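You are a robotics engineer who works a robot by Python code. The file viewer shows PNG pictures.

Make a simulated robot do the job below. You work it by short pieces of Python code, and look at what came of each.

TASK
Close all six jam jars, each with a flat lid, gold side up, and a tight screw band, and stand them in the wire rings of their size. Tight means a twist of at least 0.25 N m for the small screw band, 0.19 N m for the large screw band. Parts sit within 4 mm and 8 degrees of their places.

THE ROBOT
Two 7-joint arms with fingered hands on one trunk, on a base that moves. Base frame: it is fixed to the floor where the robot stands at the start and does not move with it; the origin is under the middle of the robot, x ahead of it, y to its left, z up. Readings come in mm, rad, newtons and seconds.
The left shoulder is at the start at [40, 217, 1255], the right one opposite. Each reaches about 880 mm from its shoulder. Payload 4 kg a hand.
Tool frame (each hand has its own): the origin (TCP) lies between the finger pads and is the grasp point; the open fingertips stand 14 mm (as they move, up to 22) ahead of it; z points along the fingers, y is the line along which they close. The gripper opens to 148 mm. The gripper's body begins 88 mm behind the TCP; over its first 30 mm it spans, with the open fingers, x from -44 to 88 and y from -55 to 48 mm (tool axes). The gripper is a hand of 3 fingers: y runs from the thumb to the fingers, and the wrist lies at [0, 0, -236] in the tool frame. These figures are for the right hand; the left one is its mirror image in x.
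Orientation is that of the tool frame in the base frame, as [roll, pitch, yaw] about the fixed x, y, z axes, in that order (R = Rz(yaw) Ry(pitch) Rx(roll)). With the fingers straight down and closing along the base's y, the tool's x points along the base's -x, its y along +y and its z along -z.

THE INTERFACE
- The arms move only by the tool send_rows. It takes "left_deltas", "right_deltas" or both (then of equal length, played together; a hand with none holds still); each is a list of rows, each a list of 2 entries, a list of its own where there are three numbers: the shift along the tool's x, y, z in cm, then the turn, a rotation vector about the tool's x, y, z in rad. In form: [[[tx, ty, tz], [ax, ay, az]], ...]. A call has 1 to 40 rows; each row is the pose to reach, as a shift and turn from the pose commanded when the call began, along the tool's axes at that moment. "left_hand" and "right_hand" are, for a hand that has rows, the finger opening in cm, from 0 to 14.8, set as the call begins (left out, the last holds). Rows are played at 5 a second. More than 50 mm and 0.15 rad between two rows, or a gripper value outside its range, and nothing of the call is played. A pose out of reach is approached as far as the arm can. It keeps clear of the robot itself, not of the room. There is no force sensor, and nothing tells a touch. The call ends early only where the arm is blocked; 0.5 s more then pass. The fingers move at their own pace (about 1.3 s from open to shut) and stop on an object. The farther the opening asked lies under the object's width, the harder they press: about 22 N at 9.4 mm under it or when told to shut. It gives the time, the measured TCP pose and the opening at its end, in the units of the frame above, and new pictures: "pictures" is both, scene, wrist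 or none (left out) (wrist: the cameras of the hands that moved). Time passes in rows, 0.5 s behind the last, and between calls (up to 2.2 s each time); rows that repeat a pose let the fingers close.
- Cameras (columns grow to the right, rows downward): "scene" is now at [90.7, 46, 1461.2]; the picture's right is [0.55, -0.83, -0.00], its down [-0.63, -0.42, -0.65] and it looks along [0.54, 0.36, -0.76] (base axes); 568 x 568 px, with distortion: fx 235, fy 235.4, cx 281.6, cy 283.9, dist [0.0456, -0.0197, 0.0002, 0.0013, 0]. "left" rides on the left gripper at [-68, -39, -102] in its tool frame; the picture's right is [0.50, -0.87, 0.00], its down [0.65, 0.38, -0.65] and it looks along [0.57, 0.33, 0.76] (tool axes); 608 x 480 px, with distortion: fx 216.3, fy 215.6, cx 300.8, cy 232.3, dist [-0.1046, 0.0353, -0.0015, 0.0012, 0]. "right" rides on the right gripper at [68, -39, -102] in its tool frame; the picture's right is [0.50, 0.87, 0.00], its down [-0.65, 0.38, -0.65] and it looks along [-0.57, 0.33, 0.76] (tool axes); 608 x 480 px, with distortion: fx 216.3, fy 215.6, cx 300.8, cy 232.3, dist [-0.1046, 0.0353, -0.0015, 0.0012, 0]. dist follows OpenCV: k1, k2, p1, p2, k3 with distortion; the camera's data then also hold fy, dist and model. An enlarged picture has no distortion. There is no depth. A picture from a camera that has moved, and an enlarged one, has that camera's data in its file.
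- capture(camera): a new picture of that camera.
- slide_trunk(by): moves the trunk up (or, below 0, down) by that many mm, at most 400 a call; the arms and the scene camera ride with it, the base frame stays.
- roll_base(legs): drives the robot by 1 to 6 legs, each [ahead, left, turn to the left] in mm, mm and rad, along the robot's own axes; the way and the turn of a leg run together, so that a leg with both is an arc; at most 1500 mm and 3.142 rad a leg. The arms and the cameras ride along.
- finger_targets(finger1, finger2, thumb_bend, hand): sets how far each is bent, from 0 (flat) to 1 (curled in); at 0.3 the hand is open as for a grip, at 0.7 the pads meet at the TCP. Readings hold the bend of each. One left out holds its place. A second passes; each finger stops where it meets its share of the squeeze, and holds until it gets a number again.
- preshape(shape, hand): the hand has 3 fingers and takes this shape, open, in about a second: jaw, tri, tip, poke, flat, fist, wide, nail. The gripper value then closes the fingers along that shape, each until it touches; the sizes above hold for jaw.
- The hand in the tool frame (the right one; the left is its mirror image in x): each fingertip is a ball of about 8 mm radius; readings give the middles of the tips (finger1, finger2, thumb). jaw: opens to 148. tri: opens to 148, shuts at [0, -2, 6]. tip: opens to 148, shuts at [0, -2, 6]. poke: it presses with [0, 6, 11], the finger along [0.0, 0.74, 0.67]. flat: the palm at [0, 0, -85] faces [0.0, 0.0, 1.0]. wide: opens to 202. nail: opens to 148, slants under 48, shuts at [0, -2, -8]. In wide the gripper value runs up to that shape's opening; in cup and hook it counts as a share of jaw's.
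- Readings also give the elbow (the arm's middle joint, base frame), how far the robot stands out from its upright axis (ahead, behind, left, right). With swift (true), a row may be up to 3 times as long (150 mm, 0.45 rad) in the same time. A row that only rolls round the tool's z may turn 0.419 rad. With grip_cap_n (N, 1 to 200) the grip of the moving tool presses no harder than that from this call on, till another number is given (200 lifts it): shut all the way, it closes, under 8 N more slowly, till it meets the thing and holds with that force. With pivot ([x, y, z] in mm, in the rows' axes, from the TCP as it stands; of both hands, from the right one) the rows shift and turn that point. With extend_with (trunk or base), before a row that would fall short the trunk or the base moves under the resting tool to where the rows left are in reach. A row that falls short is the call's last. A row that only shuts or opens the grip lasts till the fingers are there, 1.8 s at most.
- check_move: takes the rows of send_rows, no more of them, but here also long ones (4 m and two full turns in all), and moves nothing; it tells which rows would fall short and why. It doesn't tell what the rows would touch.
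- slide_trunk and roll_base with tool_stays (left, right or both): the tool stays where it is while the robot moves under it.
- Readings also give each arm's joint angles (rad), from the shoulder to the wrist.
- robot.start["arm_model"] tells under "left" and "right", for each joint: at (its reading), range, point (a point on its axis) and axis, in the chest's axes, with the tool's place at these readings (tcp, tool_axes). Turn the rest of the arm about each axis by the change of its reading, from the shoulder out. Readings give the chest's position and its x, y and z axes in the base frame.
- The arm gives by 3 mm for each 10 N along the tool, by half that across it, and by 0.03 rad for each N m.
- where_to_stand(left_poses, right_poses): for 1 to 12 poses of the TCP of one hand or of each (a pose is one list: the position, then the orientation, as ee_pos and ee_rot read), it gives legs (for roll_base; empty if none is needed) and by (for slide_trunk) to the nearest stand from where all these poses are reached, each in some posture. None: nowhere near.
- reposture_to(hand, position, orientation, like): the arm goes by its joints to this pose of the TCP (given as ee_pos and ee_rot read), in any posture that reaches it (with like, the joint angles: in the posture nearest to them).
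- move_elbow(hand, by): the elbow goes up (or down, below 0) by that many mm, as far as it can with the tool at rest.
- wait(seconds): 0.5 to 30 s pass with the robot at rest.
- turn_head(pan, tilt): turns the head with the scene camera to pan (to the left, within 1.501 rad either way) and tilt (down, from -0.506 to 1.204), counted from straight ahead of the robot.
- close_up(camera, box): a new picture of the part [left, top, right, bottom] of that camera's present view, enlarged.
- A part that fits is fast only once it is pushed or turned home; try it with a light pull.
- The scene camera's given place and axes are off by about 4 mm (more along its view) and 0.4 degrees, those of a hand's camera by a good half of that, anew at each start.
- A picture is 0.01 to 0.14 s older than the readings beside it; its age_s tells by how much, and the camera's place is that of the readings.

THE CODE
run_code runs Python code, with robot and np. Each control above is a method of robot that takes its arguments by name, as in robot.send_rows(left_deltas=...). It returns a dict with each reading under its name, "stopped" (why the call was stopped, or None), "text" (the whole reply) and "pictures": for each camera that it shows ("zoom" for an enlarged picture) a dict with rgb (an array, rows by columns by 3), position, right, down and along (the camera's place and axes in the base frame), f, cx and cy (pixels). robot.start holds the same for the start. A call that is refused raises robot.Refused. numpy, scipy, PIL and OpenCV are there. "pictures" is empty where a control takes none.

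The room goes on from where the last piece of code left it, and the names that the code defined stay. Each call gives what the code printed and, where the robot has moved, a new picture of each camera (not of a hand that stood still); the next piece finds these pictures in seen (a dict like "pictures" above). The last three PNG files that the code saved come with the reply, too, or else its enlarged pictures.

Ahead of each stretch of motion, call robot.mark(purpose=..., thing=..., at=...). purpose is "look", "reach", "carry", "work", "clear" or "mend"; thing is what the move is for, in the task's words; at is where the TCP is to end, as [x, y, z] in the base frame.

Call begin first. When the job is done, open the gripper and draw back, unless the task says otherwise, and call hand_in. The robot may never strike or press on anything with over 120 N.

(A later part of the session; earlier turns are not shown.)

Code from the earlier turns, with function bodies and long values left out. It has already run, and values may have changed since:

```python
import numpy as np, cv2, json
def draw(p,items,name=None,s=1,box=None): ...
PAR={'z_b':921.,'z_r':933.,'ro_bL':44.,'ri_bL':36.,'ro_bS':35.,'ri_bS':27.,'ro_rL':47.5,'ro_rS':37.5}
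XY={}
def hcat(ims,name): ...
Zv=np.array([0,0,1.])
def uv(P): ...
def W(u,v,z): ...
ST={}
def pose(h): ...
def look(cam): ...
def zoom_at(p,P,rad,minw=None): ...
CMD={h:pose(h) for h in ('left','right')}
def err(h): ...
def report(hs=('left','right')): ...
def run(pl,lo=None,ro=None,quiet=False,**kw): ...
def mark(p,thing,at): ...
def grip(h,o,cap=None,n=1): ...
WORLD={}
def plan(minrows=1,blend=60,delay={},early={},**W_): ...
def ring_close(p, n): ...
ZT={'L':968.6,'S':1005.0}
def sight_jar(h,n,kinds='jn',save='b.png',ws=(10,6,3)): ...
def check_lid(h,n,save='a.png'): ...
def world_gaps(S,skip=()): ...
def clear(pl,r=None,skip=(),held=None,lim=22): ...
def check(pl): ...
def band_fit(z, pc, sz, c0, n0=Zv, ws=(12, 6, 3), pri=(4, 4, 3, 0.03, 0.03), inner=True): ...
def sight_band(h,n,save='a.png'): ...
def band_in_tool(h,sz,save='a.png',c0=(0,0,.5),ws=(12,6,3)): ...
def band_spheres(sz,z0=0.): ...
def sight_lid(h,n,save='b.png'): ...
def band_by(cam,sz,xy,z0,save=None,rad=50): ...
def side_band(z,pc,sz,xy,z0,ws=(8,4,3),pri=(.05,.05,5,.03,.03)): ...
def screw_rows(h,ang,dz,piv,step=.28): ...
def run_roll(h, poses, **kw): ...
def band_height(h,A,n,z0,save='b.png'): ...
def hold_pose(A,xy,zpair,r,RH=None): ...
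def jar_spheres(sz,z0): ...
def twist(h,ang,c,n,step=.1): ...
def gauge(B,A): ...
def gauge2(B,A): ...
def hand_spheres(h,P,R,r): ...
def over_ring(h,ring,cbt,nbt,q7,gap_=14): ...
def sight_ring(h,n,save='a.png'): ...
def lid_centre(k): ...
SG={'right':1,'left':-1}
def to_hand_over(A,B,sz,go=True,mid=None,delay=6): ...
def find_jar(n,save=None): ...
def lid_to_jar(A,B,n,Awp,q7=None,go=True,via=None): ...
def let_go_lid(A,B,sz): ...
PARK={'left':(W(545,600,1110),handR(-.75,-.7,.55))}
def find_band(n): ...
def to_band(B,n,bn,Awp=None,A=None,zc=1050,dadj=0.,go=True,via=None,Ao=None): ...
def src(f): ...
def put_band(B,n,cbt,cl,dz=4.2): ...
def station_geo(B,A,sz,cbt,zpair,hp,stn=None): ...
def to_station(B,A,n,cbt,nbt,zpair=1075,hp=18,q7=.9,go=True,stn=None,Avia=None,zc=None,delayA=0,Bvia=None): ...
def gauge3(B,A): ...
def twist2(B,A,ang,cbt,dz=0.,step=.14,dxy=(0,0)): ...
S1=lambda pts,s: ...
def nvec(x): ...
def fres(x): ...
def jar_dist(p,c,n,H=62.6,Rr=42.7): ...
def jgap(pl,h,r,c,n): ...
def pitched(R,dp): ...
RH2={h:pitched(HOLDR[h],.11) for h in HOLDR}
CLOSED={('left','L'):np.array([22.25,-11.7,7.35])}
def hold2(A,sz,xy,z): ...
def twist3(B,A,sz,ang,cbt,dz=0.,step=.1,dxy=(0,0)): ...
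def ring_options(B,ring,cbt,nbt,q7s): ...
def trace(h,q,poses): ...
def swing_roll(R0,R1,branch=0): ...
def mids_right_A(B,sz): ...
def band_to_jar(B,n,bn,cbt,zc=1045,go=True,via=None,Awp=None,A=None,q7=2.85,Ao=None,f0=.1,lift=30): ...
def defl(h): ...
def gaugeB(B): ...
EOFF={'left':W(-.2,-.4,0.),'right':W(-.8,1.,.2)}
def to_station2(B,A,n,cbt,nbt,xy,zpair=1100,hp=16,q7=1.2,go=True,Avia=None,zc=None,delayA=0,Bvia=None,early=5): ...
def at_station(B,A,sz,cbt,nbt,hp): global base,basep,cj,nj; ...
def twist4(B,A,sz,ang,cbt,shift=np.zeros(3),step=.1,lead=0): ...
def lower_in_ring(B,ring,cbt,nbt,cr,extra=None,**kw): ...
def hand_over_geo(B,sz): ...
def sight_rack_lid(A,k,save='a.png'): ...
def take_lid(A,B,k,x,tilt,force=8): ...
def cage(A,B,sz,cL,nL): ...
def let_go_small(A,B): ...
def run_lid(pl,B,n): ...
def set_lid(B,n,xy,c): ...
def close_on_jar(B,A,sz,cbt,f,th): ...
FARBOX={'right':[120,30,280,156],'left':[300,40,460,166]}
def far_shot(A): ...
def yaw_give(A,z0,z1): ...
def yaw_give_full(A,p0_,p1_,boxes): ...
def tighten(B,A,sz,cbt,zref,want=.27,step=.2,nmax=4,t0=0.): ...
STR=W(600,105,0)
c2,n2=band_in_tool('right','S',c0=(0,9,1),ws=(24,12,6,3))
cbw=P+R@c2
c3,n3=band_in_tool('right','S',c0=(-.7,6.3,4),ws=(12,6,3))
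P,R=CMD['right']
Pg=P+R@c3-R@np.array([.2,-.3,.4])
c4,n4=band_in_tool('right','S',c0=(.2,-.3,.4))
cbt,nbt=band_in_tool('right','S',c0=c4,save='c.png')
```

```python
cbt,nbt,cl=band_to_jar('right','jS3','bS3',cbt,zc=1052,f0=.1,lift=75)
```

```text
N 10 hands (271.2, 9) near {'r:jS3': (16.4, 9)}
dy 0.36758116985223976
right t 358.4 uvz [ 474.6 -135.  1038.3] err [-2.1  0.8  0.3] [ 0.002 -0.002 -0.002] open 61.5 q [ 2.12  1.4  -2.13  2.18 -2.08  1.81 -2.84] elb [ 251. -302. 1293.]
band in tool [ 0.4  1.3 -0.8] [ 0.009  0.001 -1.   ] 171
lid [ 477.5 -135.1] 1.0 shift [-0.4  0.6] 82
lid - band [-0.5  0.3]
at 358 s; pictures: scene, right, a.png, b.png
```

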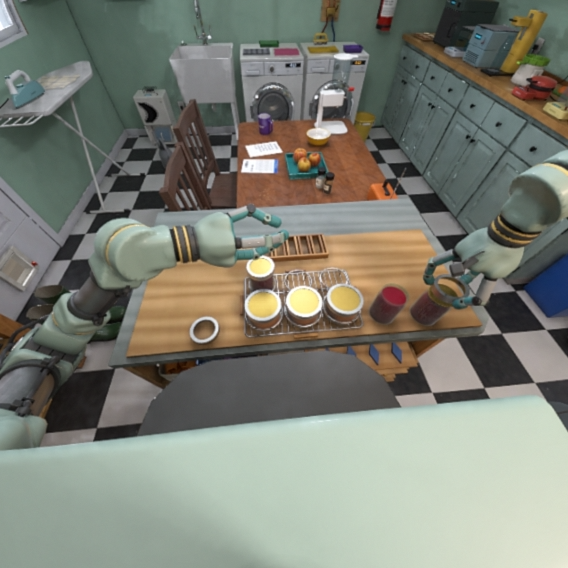

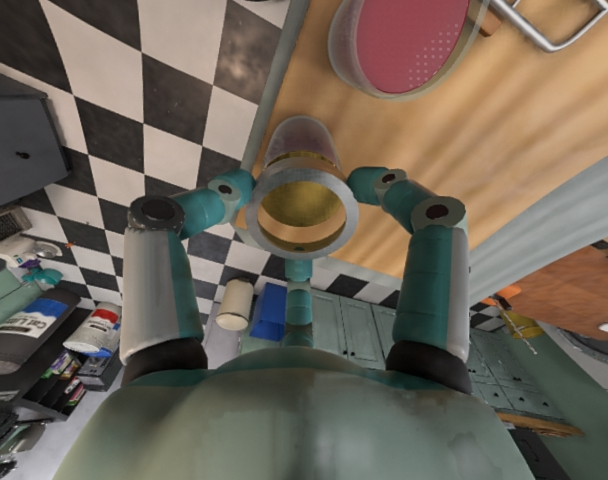

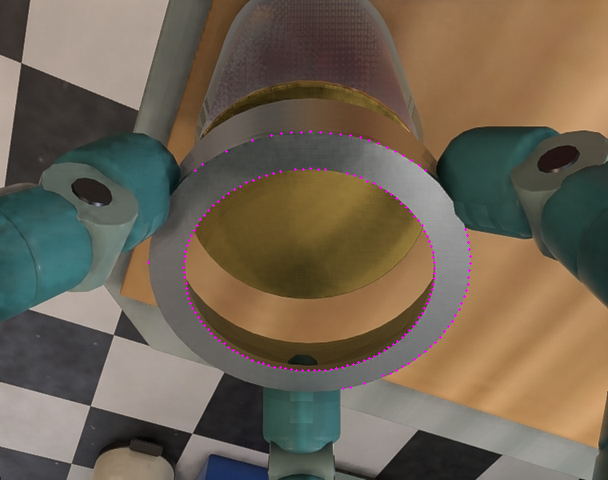

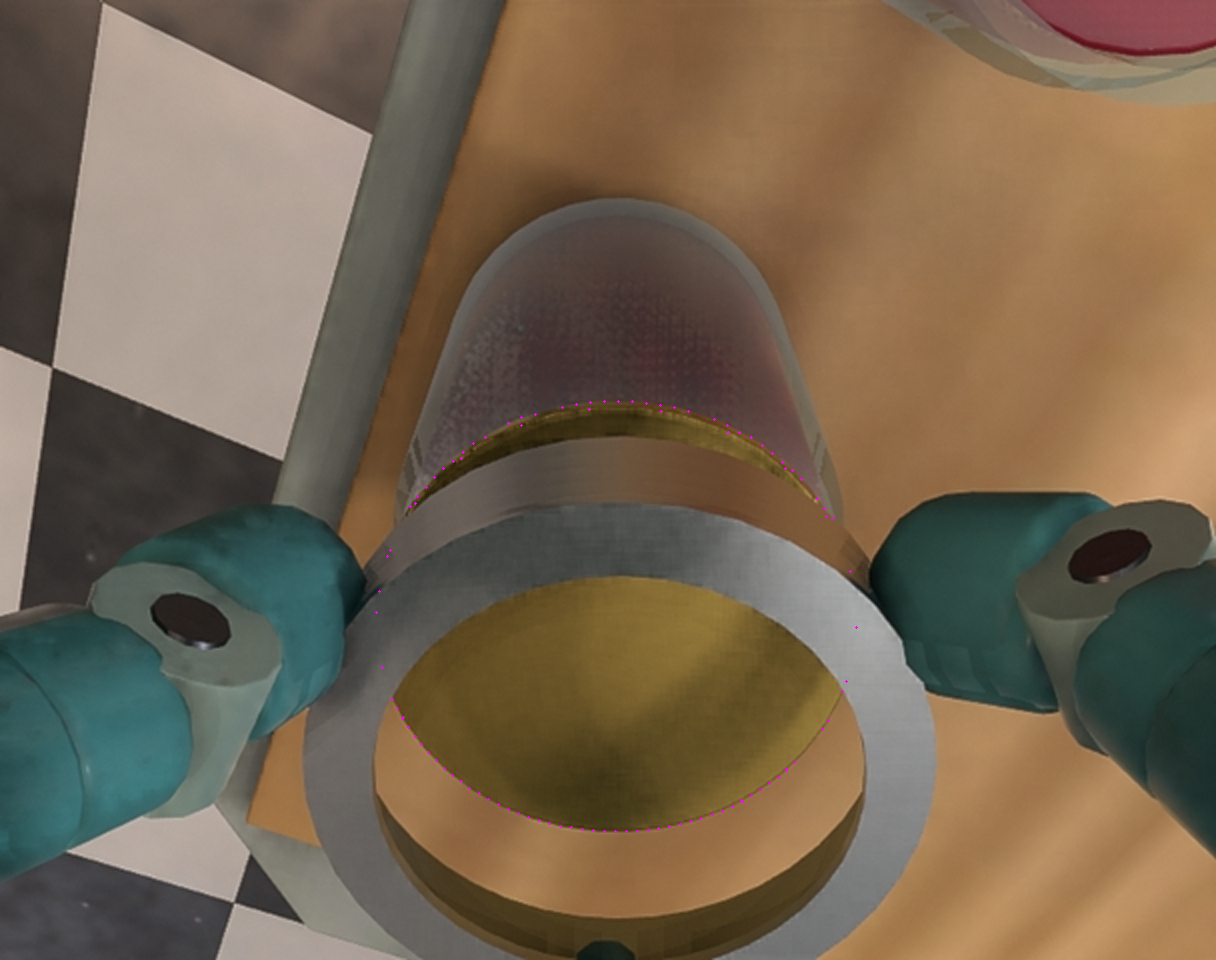

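```python
cbt,nbt=put_band('right','jS3',cbt,cl,dz=4.0)
base={h:err(h)[1].copy() for h in CMD};basep={h:err(h)[0].copy() for h in CMD}
print('band top above rim',(pose('right')[0][2]-cbt[2]-ZT['S']).round(1),defl('right'))
zb=zoom_at(look('scene'),np.r_[XY['jS3'],965],70);draw(zb,[],'b.png')
ps=screw_rows('right',5.7,-4.6,cbt*[1,1,0]);clear(ps,skip=('jS3',))
```

```text
right t 360.0 uvz [ 475.5 -132.4 1012.3] err [-0.8  3.1  3.3] [-0.001 -0.004 -0.001] open 61.6 q [ 2.04  1.4  -2.15  2.18 -2.1   1.72 -2.8 ] elb [ 253. -302. 1286.]
band in tool [-0.1  1.7 -1. ] [ 0.01   0.002 -1.   ] 196
band top above rim 8.3 [-0.3 -0.8]
N 22 hands (252.2, 2) near {'r:jS2': (18.8, 21)}
at 360 s; pictures: scene, right, a.png, b.png
```

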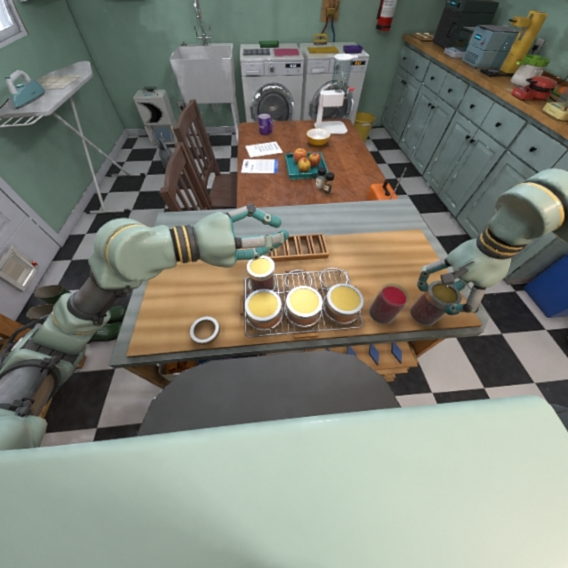

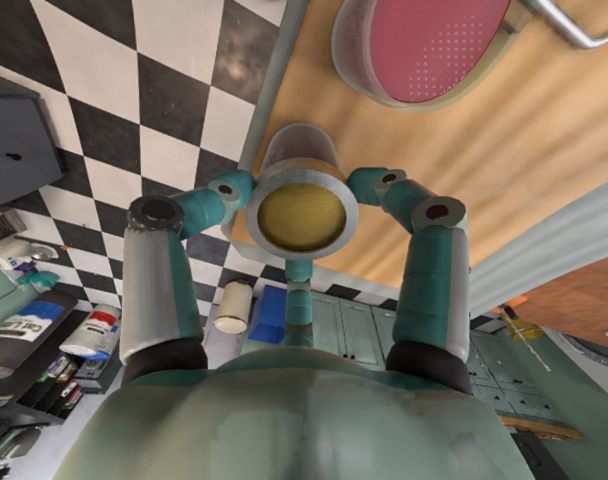

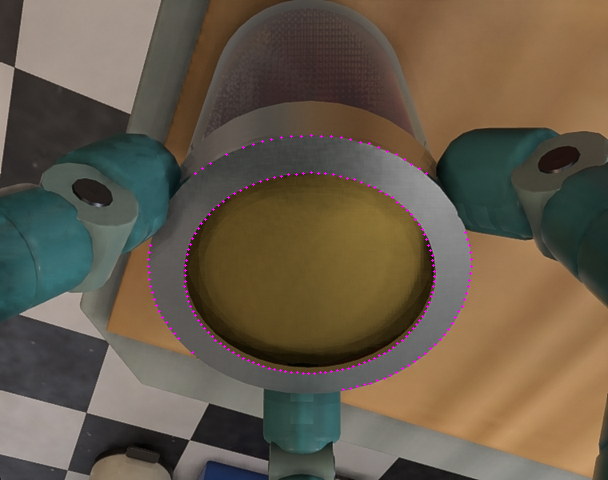

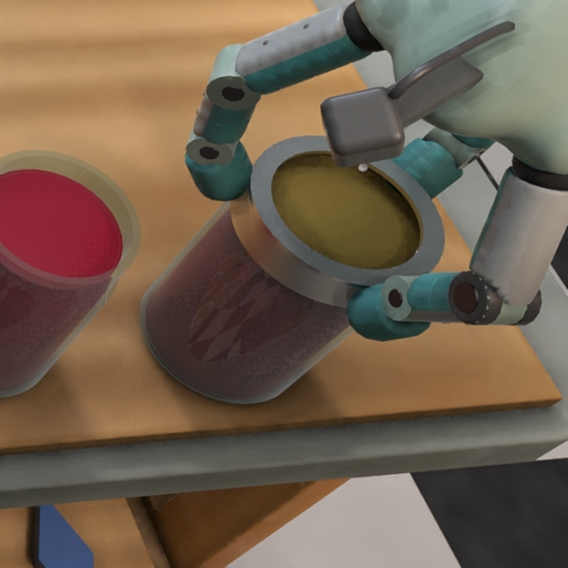

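```python
ps=screw_rows('right',5.7,-4.6,np.array([.2,1.4,0]))
mark('work','small screw band',ps['right'][-1][0]);run_roll('right',ps['right']);gaugeB('right')
cbt,nbt=band_in_tool('right','S',c0=cbt);print('band top above rim',(pose('right')[0][2]-cbt[2]-ZT['S']).round(1))
za=zoom_at(look('scene'),np.r_[XY['jS3'],965],70);hcat([zb['rgb'],za['rgb']],'b.png')
pl=to_station2('right','left','jS3',cbt,nbt,STR[:2],zpair=1140,hp=49,go=False,delayA=16,q7=1.2,zc=1160)
for i in range(0,len(pl['left']),2):print(i,uv(pl['left'][i][0]).round(),pl['left'][i][0][2].round(),uv(pl['right'][i][0]).round(),pl['right'][i][0][2].round())
```

```text
right t 364.9 uvz [ 475.8 -134.1 1008.2] err [-0.8  2.2  3.8] [ 0.005 -0.004  0.001] open 61.8 q [ 1.66  1.42 -1.74  2.17 -2.17  1.8   2.85] elb [ 250. -305. 1268.]
t 364.9 twist by wrist 0.06 N m finger lag mm [ 0.7 -0.3] give [-0.8  2.2  3.8] q7 2.852 open 61.8
band in tool [ 0.5  1.7 -1.5] [ 0.     0.002 -1.   ] 211
band top above rim 4.7
N 25 hands (12.8, 24) near {'r:jS2': (20.9, 0)}
dy 1.8660431297972433
[17.8, 14.9, 13.6, 14.1, 16.4, 19.8, 23.6, 27.3, 27.0, 23.2]
0 [555. 240.] 1152.0 [ 477. -136.] 1009.0
2 [555. 240.] 1152.0 [ 477. -134.] 1034.0
4 [555. 240.] 1152.0 [ 483. -124.] 1078.0
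6 [555. 240.] 1152.0 [ 489. -112.] 1126.0
8 [555. 240.] 1152.0 [501. -89.] 1157.0
10 [555. 240.] 1152.0 [521. -52.] 1167.0
12 [555. 240.] 1152.0 [542. -12.] 1173.0
14 [555. 240.] 1152.0 [563.  29.] 1178.0
16 [557. 235.] 1151.0 [585.  70.] 1184.0
18 [568. 202.] 1143.0 [600.  99.] 1188.0
20 [579. 168.] 1135.0 [602. 103.] 1188.0
22 [590. 135.] 1127.0 [602. 103.] 1188.0
24 [597. 115.] 1122.0 [602. 103.] 1188.0
at 365 s; pictures: scene, right, a.png, b.png
```

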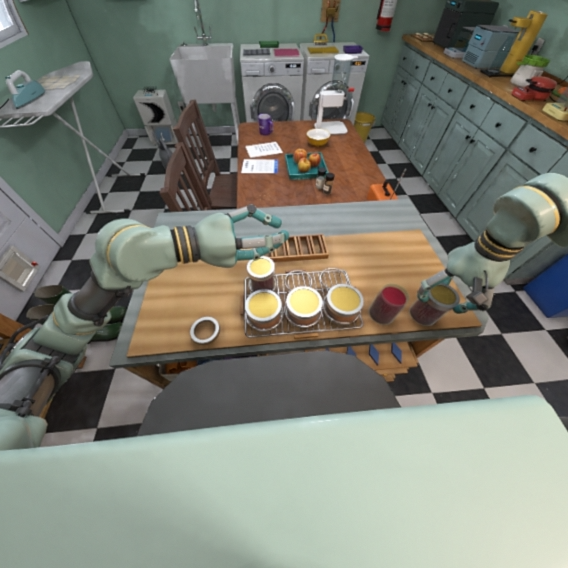

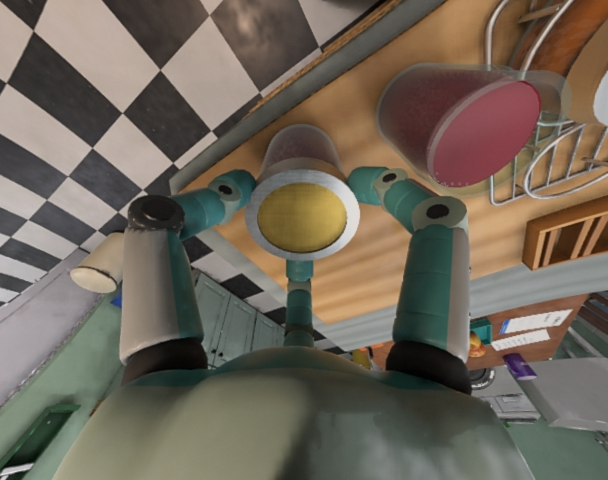

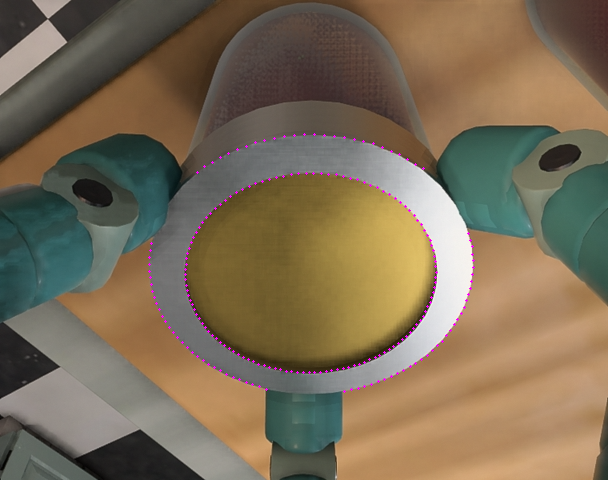

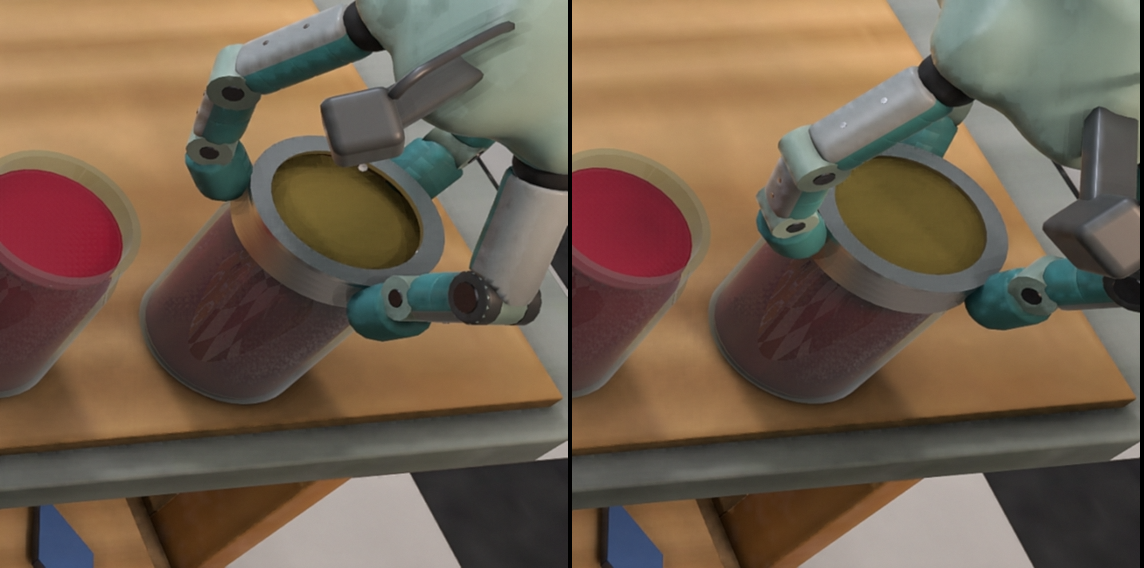

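```python
cbt,nbt=to_station2('right','left','jS3',cbt,nbt,STR[:2],zpair=1140,hp=49,delayA=16,q7=1.2,zc=1160)
zref=far_shot('left');draw(zref,[],'c.png')
```

```text
N 25 hands (12.8, 24) near {'r:jS2': (20.9, 0)}
dy 1.8660431297972433
right t 370.4 uvz [ 601.   103.3 1188.9] err [-1.2  0.5  0.6] [0.002 0.002 0.001] open 61.3 q [ 2.01  0.62 -1.67  1.74 -1.87  2.04  1.24] elb [ 453. -134. 1391.]
left t 370.4 uvz [ 597.   115.6 1123.9] err [0.1 0.7 1.5] [ 0.     0.    -0.003] open 103.6 q [ 0.79  0.23 -0.85  2.04 -2.52  1.04  0.81] elb [ 435.  548. 1020.]
[[-52.3, 30.4, 5.8], [52.1, 30.0, 6.1], [0.0, -61.2, 6.1]] [0.42, 0.42, 0.43]
band in tool [ 0.2  1.5 -0.3] [-0.014  0.004 -1.   ] 162
pair: above bottom 51.3, beyond axis -1.6, towards thumb 1.4
at 370 s; pictures: scene, right, left, a.png, b.png, c.png
```

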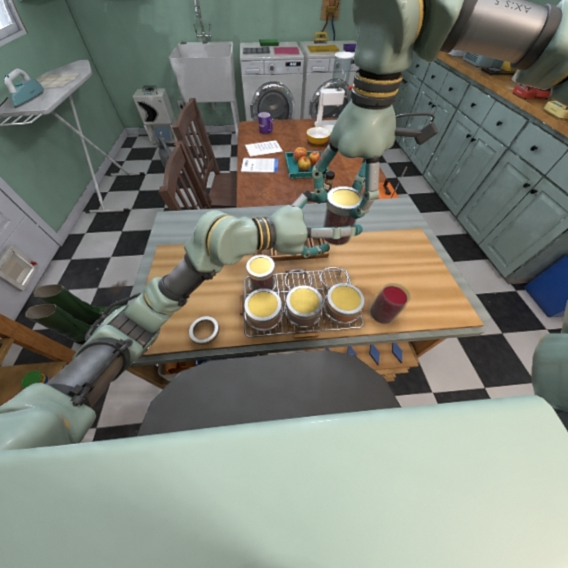

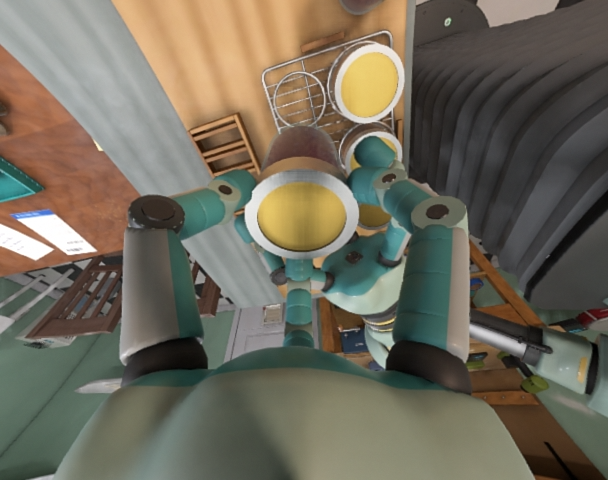

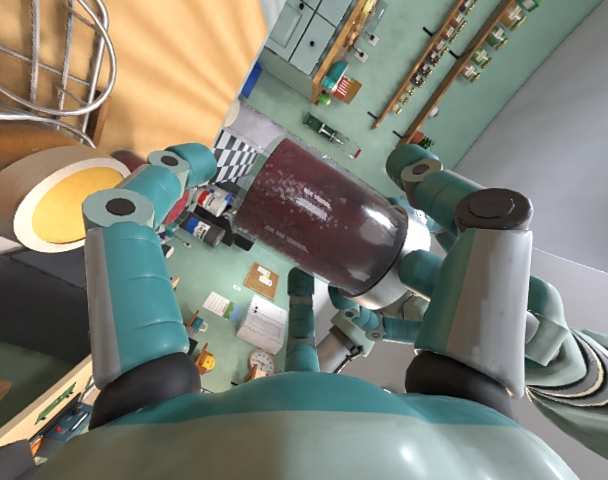

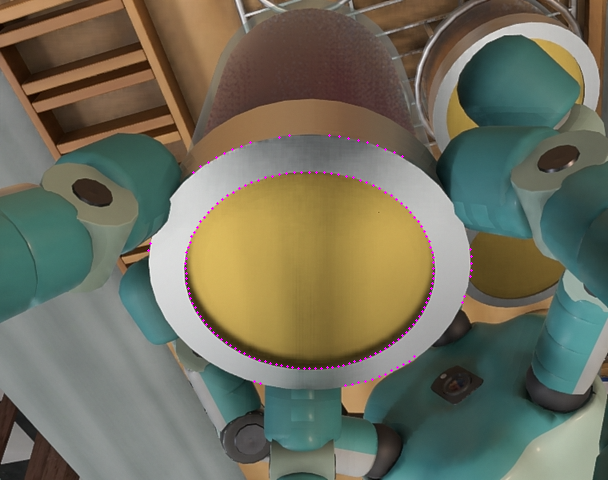

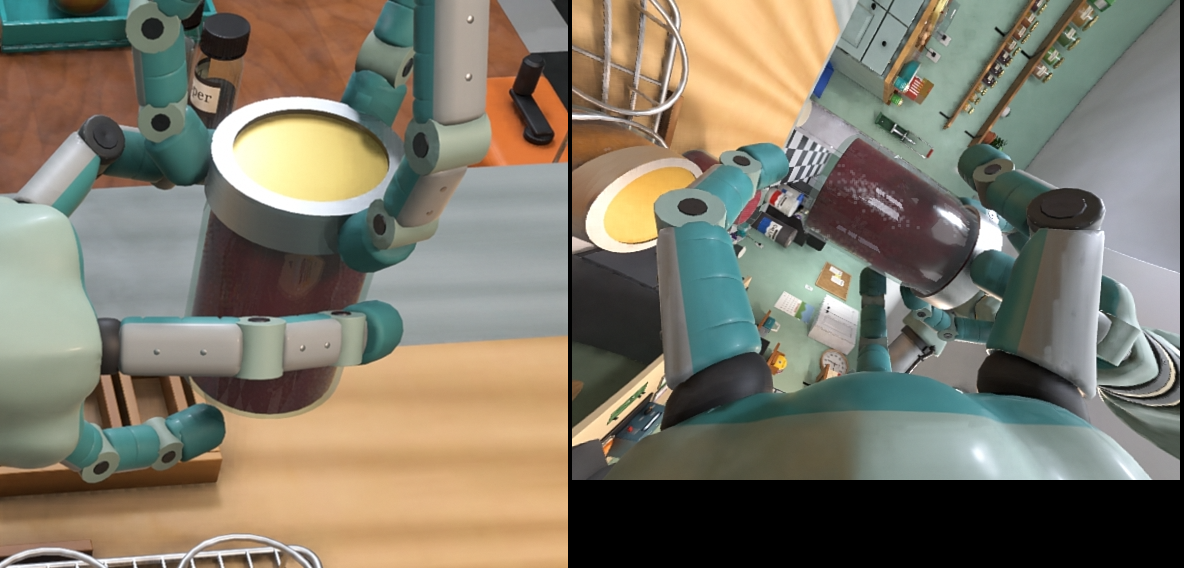

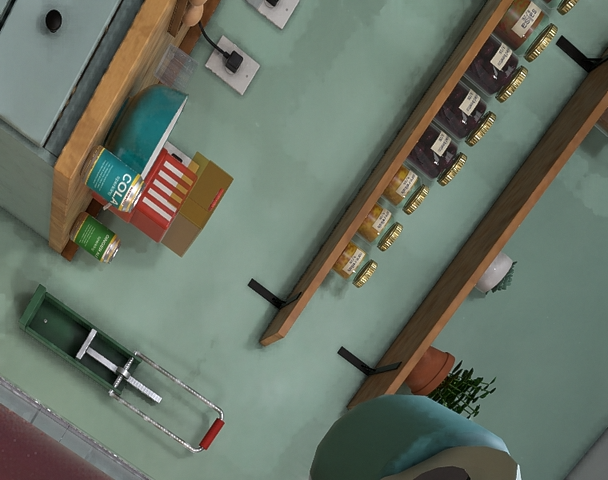

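```python
FARBOX['left']=[295,0,440,114]
zref=far_shot('left');draw(zref,[],'c.png')
cbt,nbt=close_on_jar('right','left','S',cbt,.58,.52);T=yaw_give('left',zref,far_shot('left'))
```

```text
[0.42, 0.49, 0.51]
torque: B 0.07  A -0.14 N m A tips [[-52.3, 30.4, 5.8], [38.5, 25.1, 6.8], [-0.7, -41.5, 4.2]] B [[34.7, 19.6, 5.2], [-33.1, 19.5, 6.8], [0.1, -37.2, 6.2]]
{'left': array([0.6, 0.1, 0.5]), 'right': array([-0.8, -1.1, -2. ])} [0.4 0.3]
band in tool [ 0.7  1.6 -0.1] [-0.012  0.005 -1.   ] 176
pair distance 77.3 mid [18.9 -8.2  5.5] jar tilt uv [0.01  0.008]
holding hand gave [-0.0021  0.0023  0.001 ] -> -0.03 N m 185 of 189
at 372 s; pictures: scene, left, c.png, a.png, b.png
```

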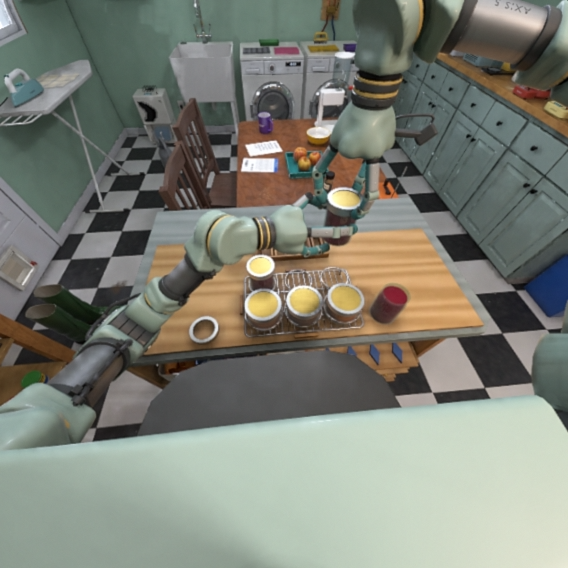

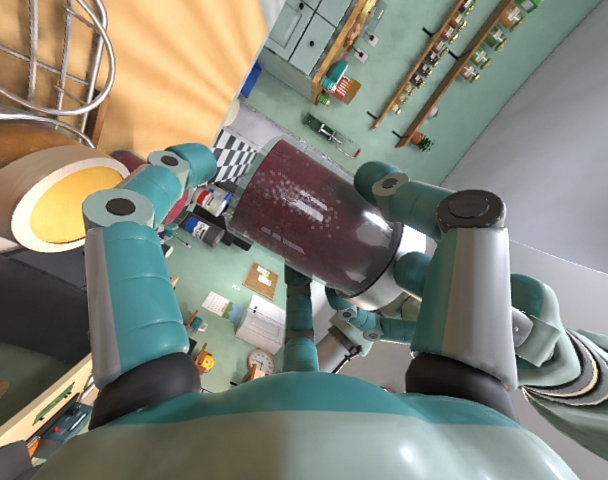

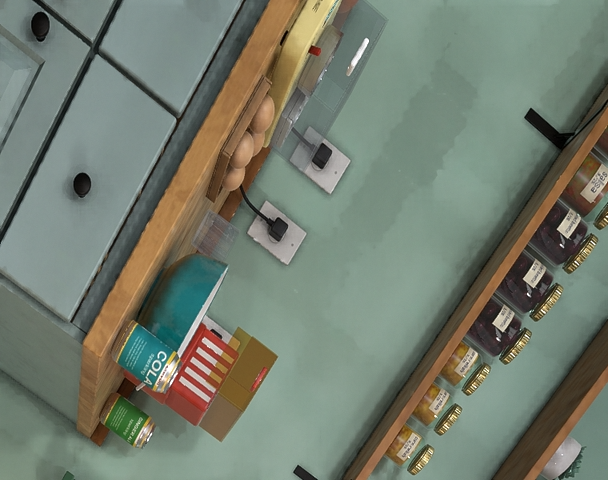

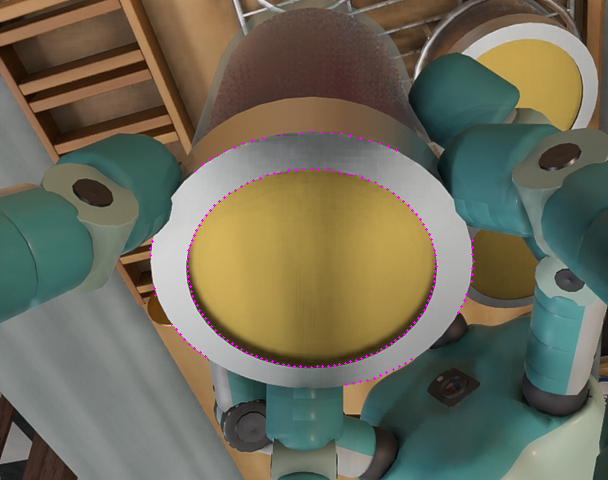

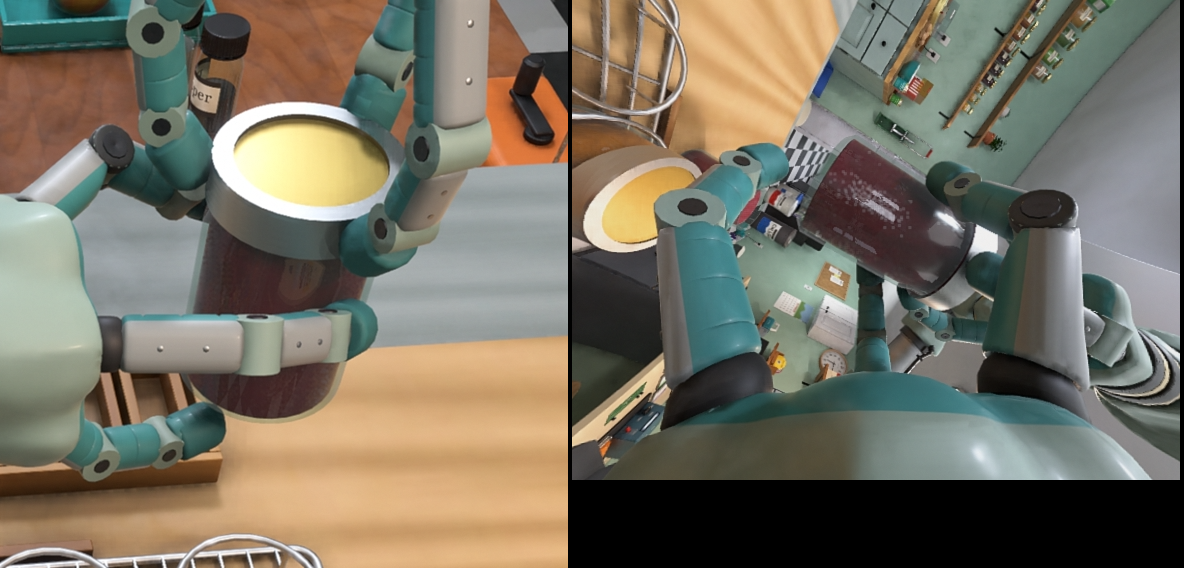

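```python
def tighten(B,A,sz,cbt,zref,first,want=.34,nmax=7):
    T=0
    for i in range(nmax):
        st=.22 if T<.155 else float(np.clip((.40-T)/1.2,.05,.17))
        if abs(ST[B+'_joint angles'][6])+st>2.96:print('wrist at its end');break
        dzB=(err(B)[0]-basep[B])[2];sh=first if i==0 else Zv*np.clip(dzB-.8,-.8,0)
        Tb=np.array(ST[A+'_fingertips'])
        cbt,nbt,tq,lag=twist4(B,A,sz,st,cbt,sh,lead=1 if i==0 else 0);Tp=T;T=yaw_give(A,zref,far_shot(A))
        if T>=want or abs(lag)>3.8 or cbt[2]>1.5 or -nbt[2]<.9988 or T<Tp-.06 or np.abs(np.array(ST[A+'_fingertips'])-Tb).max()>4:break
    return cbt,nbt,T
mark('work','small screw band',CMD['right'][0])
cbt,nbt,T=tighten('right','left','S',cbt,zref,W(-.5,-.7,-3.))
```

```text
torque: B 0.13  A -0.10 N m A tips [[-52.3, 30.4, 5.8], [37.7, 27.6, 7.3], [0.0, -39.2, 6.3]] B [[35.7, 19.7, 4.7], [-33.1, 19.5, 6.8], [0.1, -37.2, 6.2]]
t 372.8 q7 1.45 lag [0.8 0.3] {'left': array([ 0. ,  0.1, -1.2]), 'right': array([ 0.5, -0.6, -2.3])}
band in tool [ 0.7  1.8 -0.1] [-0.017 -0.006 -1.   ] 165
holding hand gave [0.0001 0.0054 0.0034] -> -0.11 N m 185 of 189
at 373 s; pictures: scene, right, a.png, b.png
```

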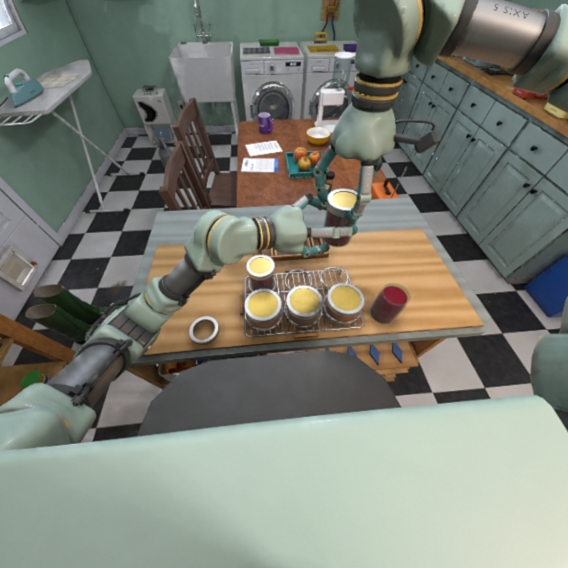

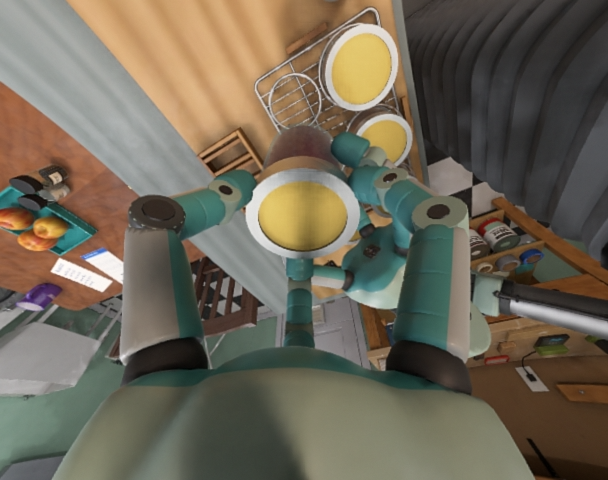

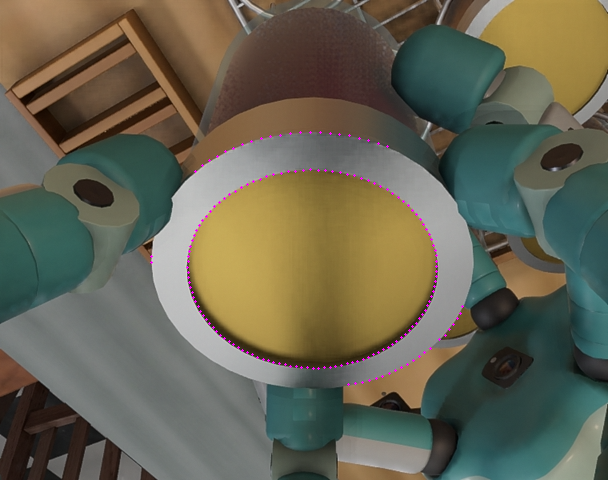

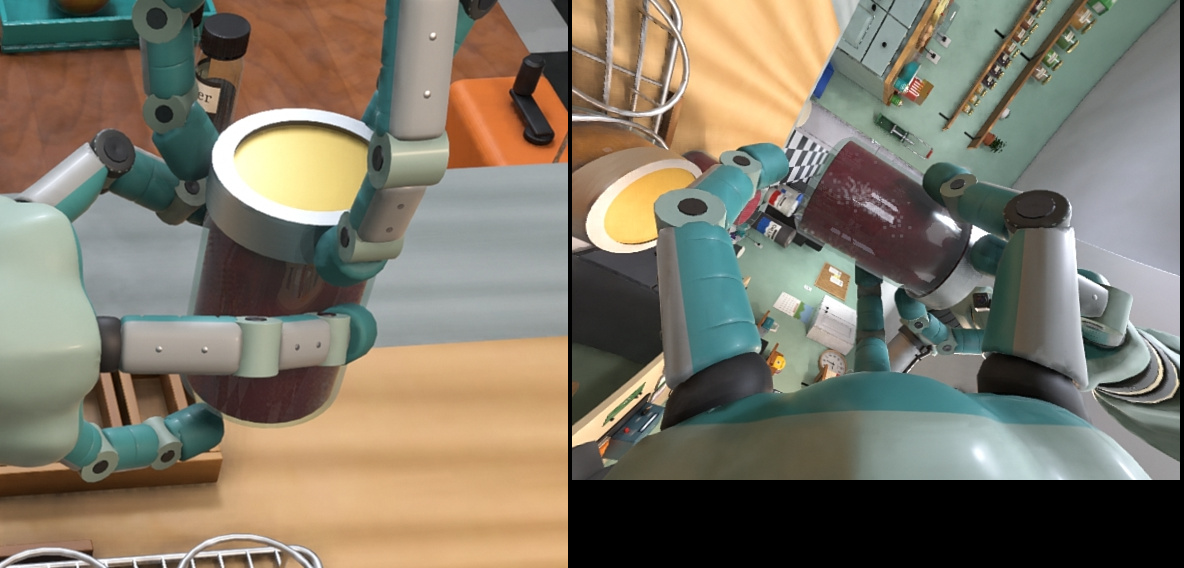

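```python
zrun=far_shot('left')
def tighten2(B,A,sz,cbt,zrun,want=.30,nmax=7):
    T=0
    for i in range(nmax):
        st=.22 if T<.05 else float(np.clip((want+.06-T)/1.2,.05,.19))
        if abs(ST[B+'_joint angles'][6])+st>2.96:print('wrist at its end');break
        sh=Zv*np.clip(err(B)[0][2]-.3,-.8,0)
        Tb=np.array(ST[A+'_fingertips'])
        cbt,nbt,tq,lag=twist4(B,A,sz,st,cbt,sh);Tp=T;T=yaw_give(A,zrun,far_shot(A))
        if T>=want or abs(lag)>3.8 or cbt[2]>1.5 or -nbt[2]<.9988 or T<Tp-.08 or np.abs(np.array(ST[A+'_fingertips'])-Tb).max()>4:break
    return cbt,nbt,T
cbt,nbt,T=tighten2('right','left','S',cbt,zrun,nmax=5)
```

```text
torque: B 0.07  A -0.13 N m A tips [[-52.3, 30.4, 5.8], [39.3, 26.8, 7.4], [0.0, -39.2, 6.3]] B [[35.7, 19.7, 4.7], [-34.0, 20.4, 5.3], [0.1, -37.2, 6.2]]
t 373.8 q7 1.665 lag [0.8 0.7] {'left': array([-0.3,  0.2, -0.8]), 'right': array([ 1.4,  1.2, -1.4])}
band in tool [ 0.7  1.7 -0.1] [-0.017 -0.002 -1.   ] 169
holding hand gave [-0.0008 -0.0006 -0.0007] -> 0.02 N m 176 of 189
torque: B 0.07  A -0.07 N m A tips [[-52.3, 30.4, 5.8], [38.5, 27.1, 7.2], [0.0, -39.2, 6.3]] B [[35.7, 19.7, 4.7], [-33.8, 18.9, 6.0], [0.1, -37.2, 6.2]]
t 374.9 q7 1.887 lag [ 0.8 -0.5] {'left': array([-0.4,  0. , -1.2]), 'right': array([-0.3, -0.1, -0.5])}
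band in tool [ 0.6  1.2 -0.3] [-0.019 -0.008 -1.   ] 166
holding hand gave [ 0.0003 -0.0002 -0.0014] -> 0.05 N m 175 of 189
torque: B 0.23  A 0.09 N m A tips [[-52.3, 30.4, 5.8], [36.9, 27.6, 6.5], [0.0, -39.2, 6.3]] B [[36.1, 19.1, 6.1], [-32.6, 20.4, 6.0], [0.1, -37.2, 6.2]]
t 376.1 q7 2.1 lag [1.5 1.4] {'left': array([ 1.2, -1. , -2.2]), 'right': array([ 0.1,  0.4, -0.6])}
band in tool [ 1.3  1.3 -0.1] [-0.019 -0.007 -1.   ] 160
holding hand gave [ 0.0007 -0.0004 -0.0065] -> 0.22 N m 168 of 189
torque: B 0.40  A 0.15 N m A tips [[-52.3, 30.4, 5.8], [36.0, 26.2, 7.2], [0.0, -39.2, 6.3]] B [[36.2, 18.6, 4.8], [-32.6, 20.4, 6.0], [0.1, -37.2, 6.2]]
t 377.0 q7 2.215 lag [2.  1.4] {'left': array([ 0.4, -1.8, -1.7]), 'right': array([ 0.7,  0.9, -1. ])}
band in tool [ 1.3  1.3 -0.2] [-0.03  -0.012 -0.999] 153
holding hand gave [ 0.002  -0.0004 -0.0075] -> 0.25 N m 176 of 189
torque: B 0.61  A 0.21 N m A tips [[-52.3, 30.4, 5.8], [36.0, 26.2, 7.2], [-0.7, -40.3, 5.9]] B [[36.2, 18.6, 4.8], [-32.6, 20.4, 6.0], [0.1, -37.2, 6.2]]
t 377.8 q7 2.299 lag [2.  1.4] {'left': array([ 0.1, -2. , -1.9]), 'right': array([ 0.4,  1.2, -0.8])}
band in tool [ 1.4  1.3 -0.1] [-0.033 -0.012 -0.999] 144
holding hand gave [ 0.0029  0.0007 -0.0098] -> 0.33 N m 173 of 189
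at 378 s; pictures: scene, right, a.png, b.png
```

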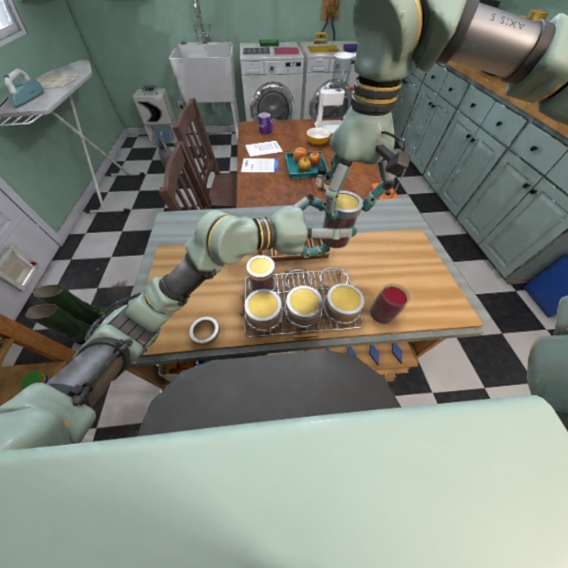

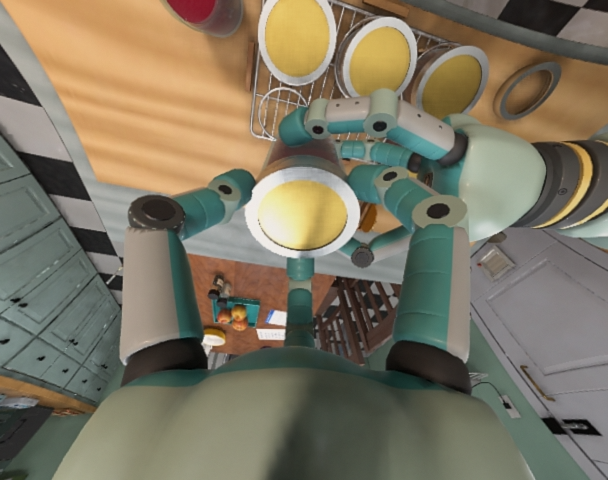

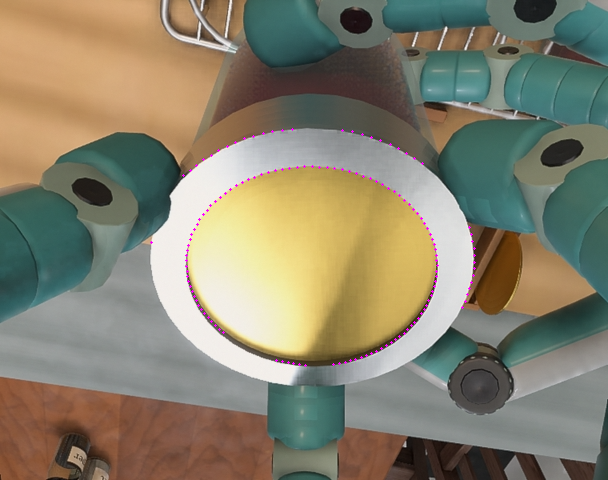

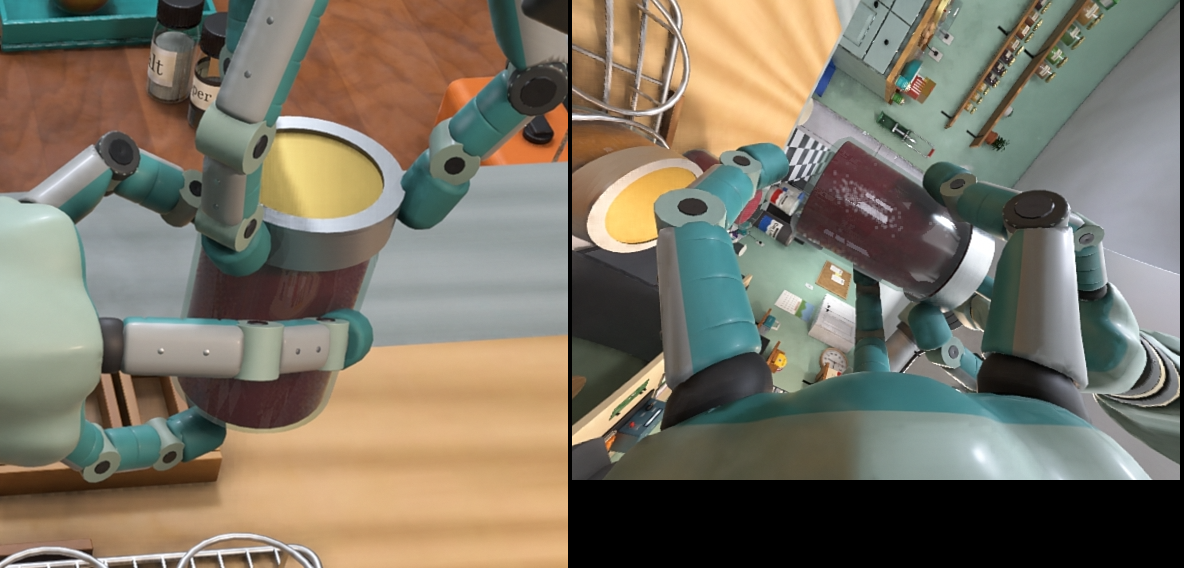

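```python
print(WORLD);print({k:uv(v).round(1) for k,v in XY.items()});print(PAR);print(PARK, RH2, CLOSED,EOFF,SG)
for h in CMD: print(h,uv(CMD[h][0]),CMD[h][0][2],CMD[h][1].round(2),ST[h+'_joint angles'],ST[h+'_opening'])
print(cbt,nbt)
print(ST)
```

```text
{'bS1': (array([323.90996481, 554.61908707]), 34.3, 909.6, 924.9), 'J1': (array([457.00096668, 231.59131388]), 43.3, 909.6, 978.0), 'J2': (array([426.14551292, 326.54878463]), 43.3, 909.6, 978.0), 'J3': (array([395.22799763, 421.32630203]), 43.3, 909.6, 978.0), 'J4': (array([480.70709348, 449.08560324]), 34.4, 909.6, 1014.5), 'jS2': (array([475.10708792, 123.225767  ]), 32, 909.6, 1005.0)}
{'bL1': array([724.5, 484.8]), 'bL2': array([598.1, 454.2]), 'bS1': array([479.3, 427.5]), 'bS2': array([495.4, 532.6]), 'bS3': array([ 529.9, -223.8]), 'bL3': array([ 590. , -123.6]), 'rL1': array([506. , 278.7]), 'rS1': array([595.9, 278.7]), 'rL3': array([506.2,  79.1]), 'rS3': array([596. ,  79.2]), 'rL2': array([506.2, 179. ]), 'rS2': array([595.9, 179.1]), 'jS1': array([578.2, 564.3]), 'jS2': array([489.9, -29.5]), 'jL1': array([734.3, 371.4]), 'jL2': array([686.1, -40. ]), 'jL3': array([ 721.7, -206.4]), 'jS3': array([ 477.5, -135.1]), 'jL2_135': array([736.4,  -6.9]), 'rL1_135': array([504.7, 278.3]), 'rL2_135': array([504.9, 178.6]), 'rL3_135': array([504.9,  78.7]), 'rS1_135': array([594.6, 278.3]), 'rS2_135': array([594.6, 178.7]), 'rS3_135': array([594.7,  78.8])}
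{'z_b': 924.9234959592842, 'z_r': 937.8183753676944, 'ro_bL': 43.31561174381373, 'ri_bL': 35.77807902788568, 'ro_bS': 34.35870682736927, 'ri_bS': 26.77359909996955, 'ro_rL': 46.682984885157154, 'ro_rS': 36.75164870681728, 'zj_jL': 959.6456810082273, 'rj_jL': 36.908369752065504, 'zn_jL': 968.6015866610629, 'rn_jL': 36.803435955239834, 'zt_jL': 968.4876035002998, 'rt_jL': 39.93815586953121, 'zj_jS': 995.6380018636509, 'rj_jS': 28.047425044065562, 'zn_jS': 1005.0454432500654, 'rn_jS': 27.895452368486655, 'zt_jS': 1004.0, 'rt_jS': 30.5, 'zb_jL': 910.3160551106921, 'rb_jL': 42.667355289601296, 'zb_jS': 908.3828598321035, 'rb_jS': 30.675743003157}
{'left': (array([ 333.08288061,  738.97279696, 1110.        ]), array([[-0.01783877, -0.6344657 ,  0.77274515],
       [-0.83549305, -0.41507633, -0.36008749],
       [ 0.54921138, -0.65204672, -0.52268723]]))} {'left': array([[-0.2905513 , -0.76205227,  0.57866768],
       [-0.44866253, -0.42565523, -0.78582412],
       [ 0.84515198, -0.48794872, -0.21822962]]), 'right': array([[ 0.4986911 , -0.8667539 ,  0.00669793],
       [-0.19241963, -0.1031684 ,  0.97587446],
       [-0.84515198, -0.48794872, -0.21822962]])} {('left', 'L'): array([ 22.2, -12.6,   6.3]), ('right', 'L'): array([-22.2, -12.6,   6.3]), ('left', 'S'): array([16.9, -9.6,  6.3]), ('right', 'S'): array([-16.9,  -9.6,   6.3])} {'left': array([-0.0667046 , -0.44221092,  0.        ]), 'right': array([-1.06970286,  0.70408507,  0.2       ])} {'right': 1, 'left': -1}
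left [596.85312814 114.9025299 ] 1122.407470362535 [[-0.29 -0.76  0.58]
 [-0.45 -0.43 -0.79]
 [ 0.85 -0.49 -0.22]] [0.792, 0.229, -0.852, 2.028, -2.505, 1.035, 0.799] 71.6
right [600.22612805 100.79732231] 1182.5001117905292 [[-1. -0. -0.]
 [-0.  1.  0.]
 [ 0.  0. -1.]] [1.943, 0.63, -1.588, 1.759, -1.948, 2.107, 2.299] 60.8
[ 1.36844633  1.27790606 -0.13188297] [-0.0327794  -0.01226372 -0.99938737]
{'stopped': None, 'time': 377.8, 'left_ee_pos': [532.8, 292.4, 1122.0], 'left_ee_rot': [-2.004, -1.011, -2.144], 'left_opening': 71.6, 'left_shape': 'fingers', 'left_bend': [0.42, 0.5, 0.53], 'left_fingertips': [[-52.3, 30.4, 5.8], [36.0, 26.2, 7.2], [-0.7, -40.3, 5.9]], 'left_joint angles': [0.792, 0.229, -0.852, 2.028, -2.505, 1.035, 0.799], 'left_elbow': [245.2, 653.5, 1022.1], 'right_ee_pos': [538.5, 282.6, 1182.3], 'right_ee_rot': [3.134, -0.012, -3.122], 'right_opening': 60.8, 'right_shape': 'jaw', 'right_bend': [0.53, 0.54, 0.54], 'right_fingertips': [[36.2, 18.6, 4.8], [-32.6, 20.4, 6.0], [0.1, -37.2, 6.2]], 'right_joint angles': [1.943, 0.63, -1.588, 1.759, -1.948, 2.107, 2.299], 'right_elbow': [478.3, 11.1, 1375.7], 'trunk travel left (down, up)': [-431.0, 75.0], 'robot x, y, heading': [35.1, 290.9, 0.316], 'stands out': [548.0, 276.0, 347.0, 474.0], 'chest position': [40.7, 295.5, 1259.5], 'chest axes': [[0.9498, 0.3129, -0.0049], [-0.3129, 0.9498, 0.0009], [0.0049, 0.0007, 1.0]], 'head pan, tilt': [-0.098, 0.948], 'arm_model': {'left': {'at': [-0.11816, 2.08776, 0.31765, 2.01376, -1.60361, 1.8134, -1.59994], 'range': [[-1.15192, 2.96706], [-0.40143, 2.56563], [-2.56563, 2.56563], [0.03491, 2.51327], [-2.86234, 2.86234], [-2.86234, 2.86234], [-3.00197, 3.00197]], 'point': [[35.7, 144.1, 1.2], [35.7, 214.2, 1.3], [41.9, 309.4, 55.3], [85.6, 526.8, 186.1], [175.9, 502.8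, 195.7], [337.6, 406.1, 183.2], [338.0, 406.3, 128.2]], 'axis': [[0.0, -1.0, -0.0018], [0.9934, 0.0002, -0.1145], [-0.0566, -0.8684, -0.4926], [0.2157, 0.4711, -0.8553], [-0.8564, 0.512, 0.066], [-0.0286, 0.8644, 0.5021], [-0.0061, -0.0024, 1.0]], 'slides': [False, False, False, False, False, False, False], 'tcp': [339.1, 406.7, -52.5], 'tool_axes': [[-1.0, -0.0003, -0.0061], [-0.0003, 1.0, 0.0024], [0.0061, 0.0024, -1.0]]}, 'right': {'at': [1.91428, 0.1693, -1.27182, 2.01516, -1.85232, 2.14449, 2.76216], 'range': [[-1.15192, 2.96706], [-0.40143, 2.56563], [-2.56563, 2.56563], [0.03491, 2.51327], [-2.86234, 2.86234], [-2.86234, 2.86234], [-3.00197, 3.00197]], 'point': [[35.7, -148.7, 0.7], [35.7, -218.9, 0.5], [137.2, -237.4, 37.2], [375.8, -252.4, 132.9], [370.3, -162.8, 160.2], [303.8, 11.5, 189.9], [304.1, 11.7, 134.9]], 'axis': [[0.0, -1.0, -0.0018], [0.34, 0.0017, -0.9404], [0.927, -0.1692, 0.3349], [-0.3716, -0.2919, 0.8813], [-0.3521, 0.9227, 0.1571], [-0.8013, 0.3221, -0.5042], [0.006, 0.0027, -1.0]], 'slides': [False, False, False, False, False, False, False], 'tcp': [305.2, 12.1, -45.8], 'tool_axes': [[-1.0, 0.0001, -0.006], [0.0001, 1.0, 0.0027], [0.006, 0.0027, -1.0]]}}, "right joints allow a turn about the tool's z of": [1.047, -5.236], "left joints allow a turn about the tool's z of": [4.887, -2.094], 'right hand out of reach, approached as far as the arm can': 'row 1'}
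at 378 s; pictures: none, as the robot has not moved
```

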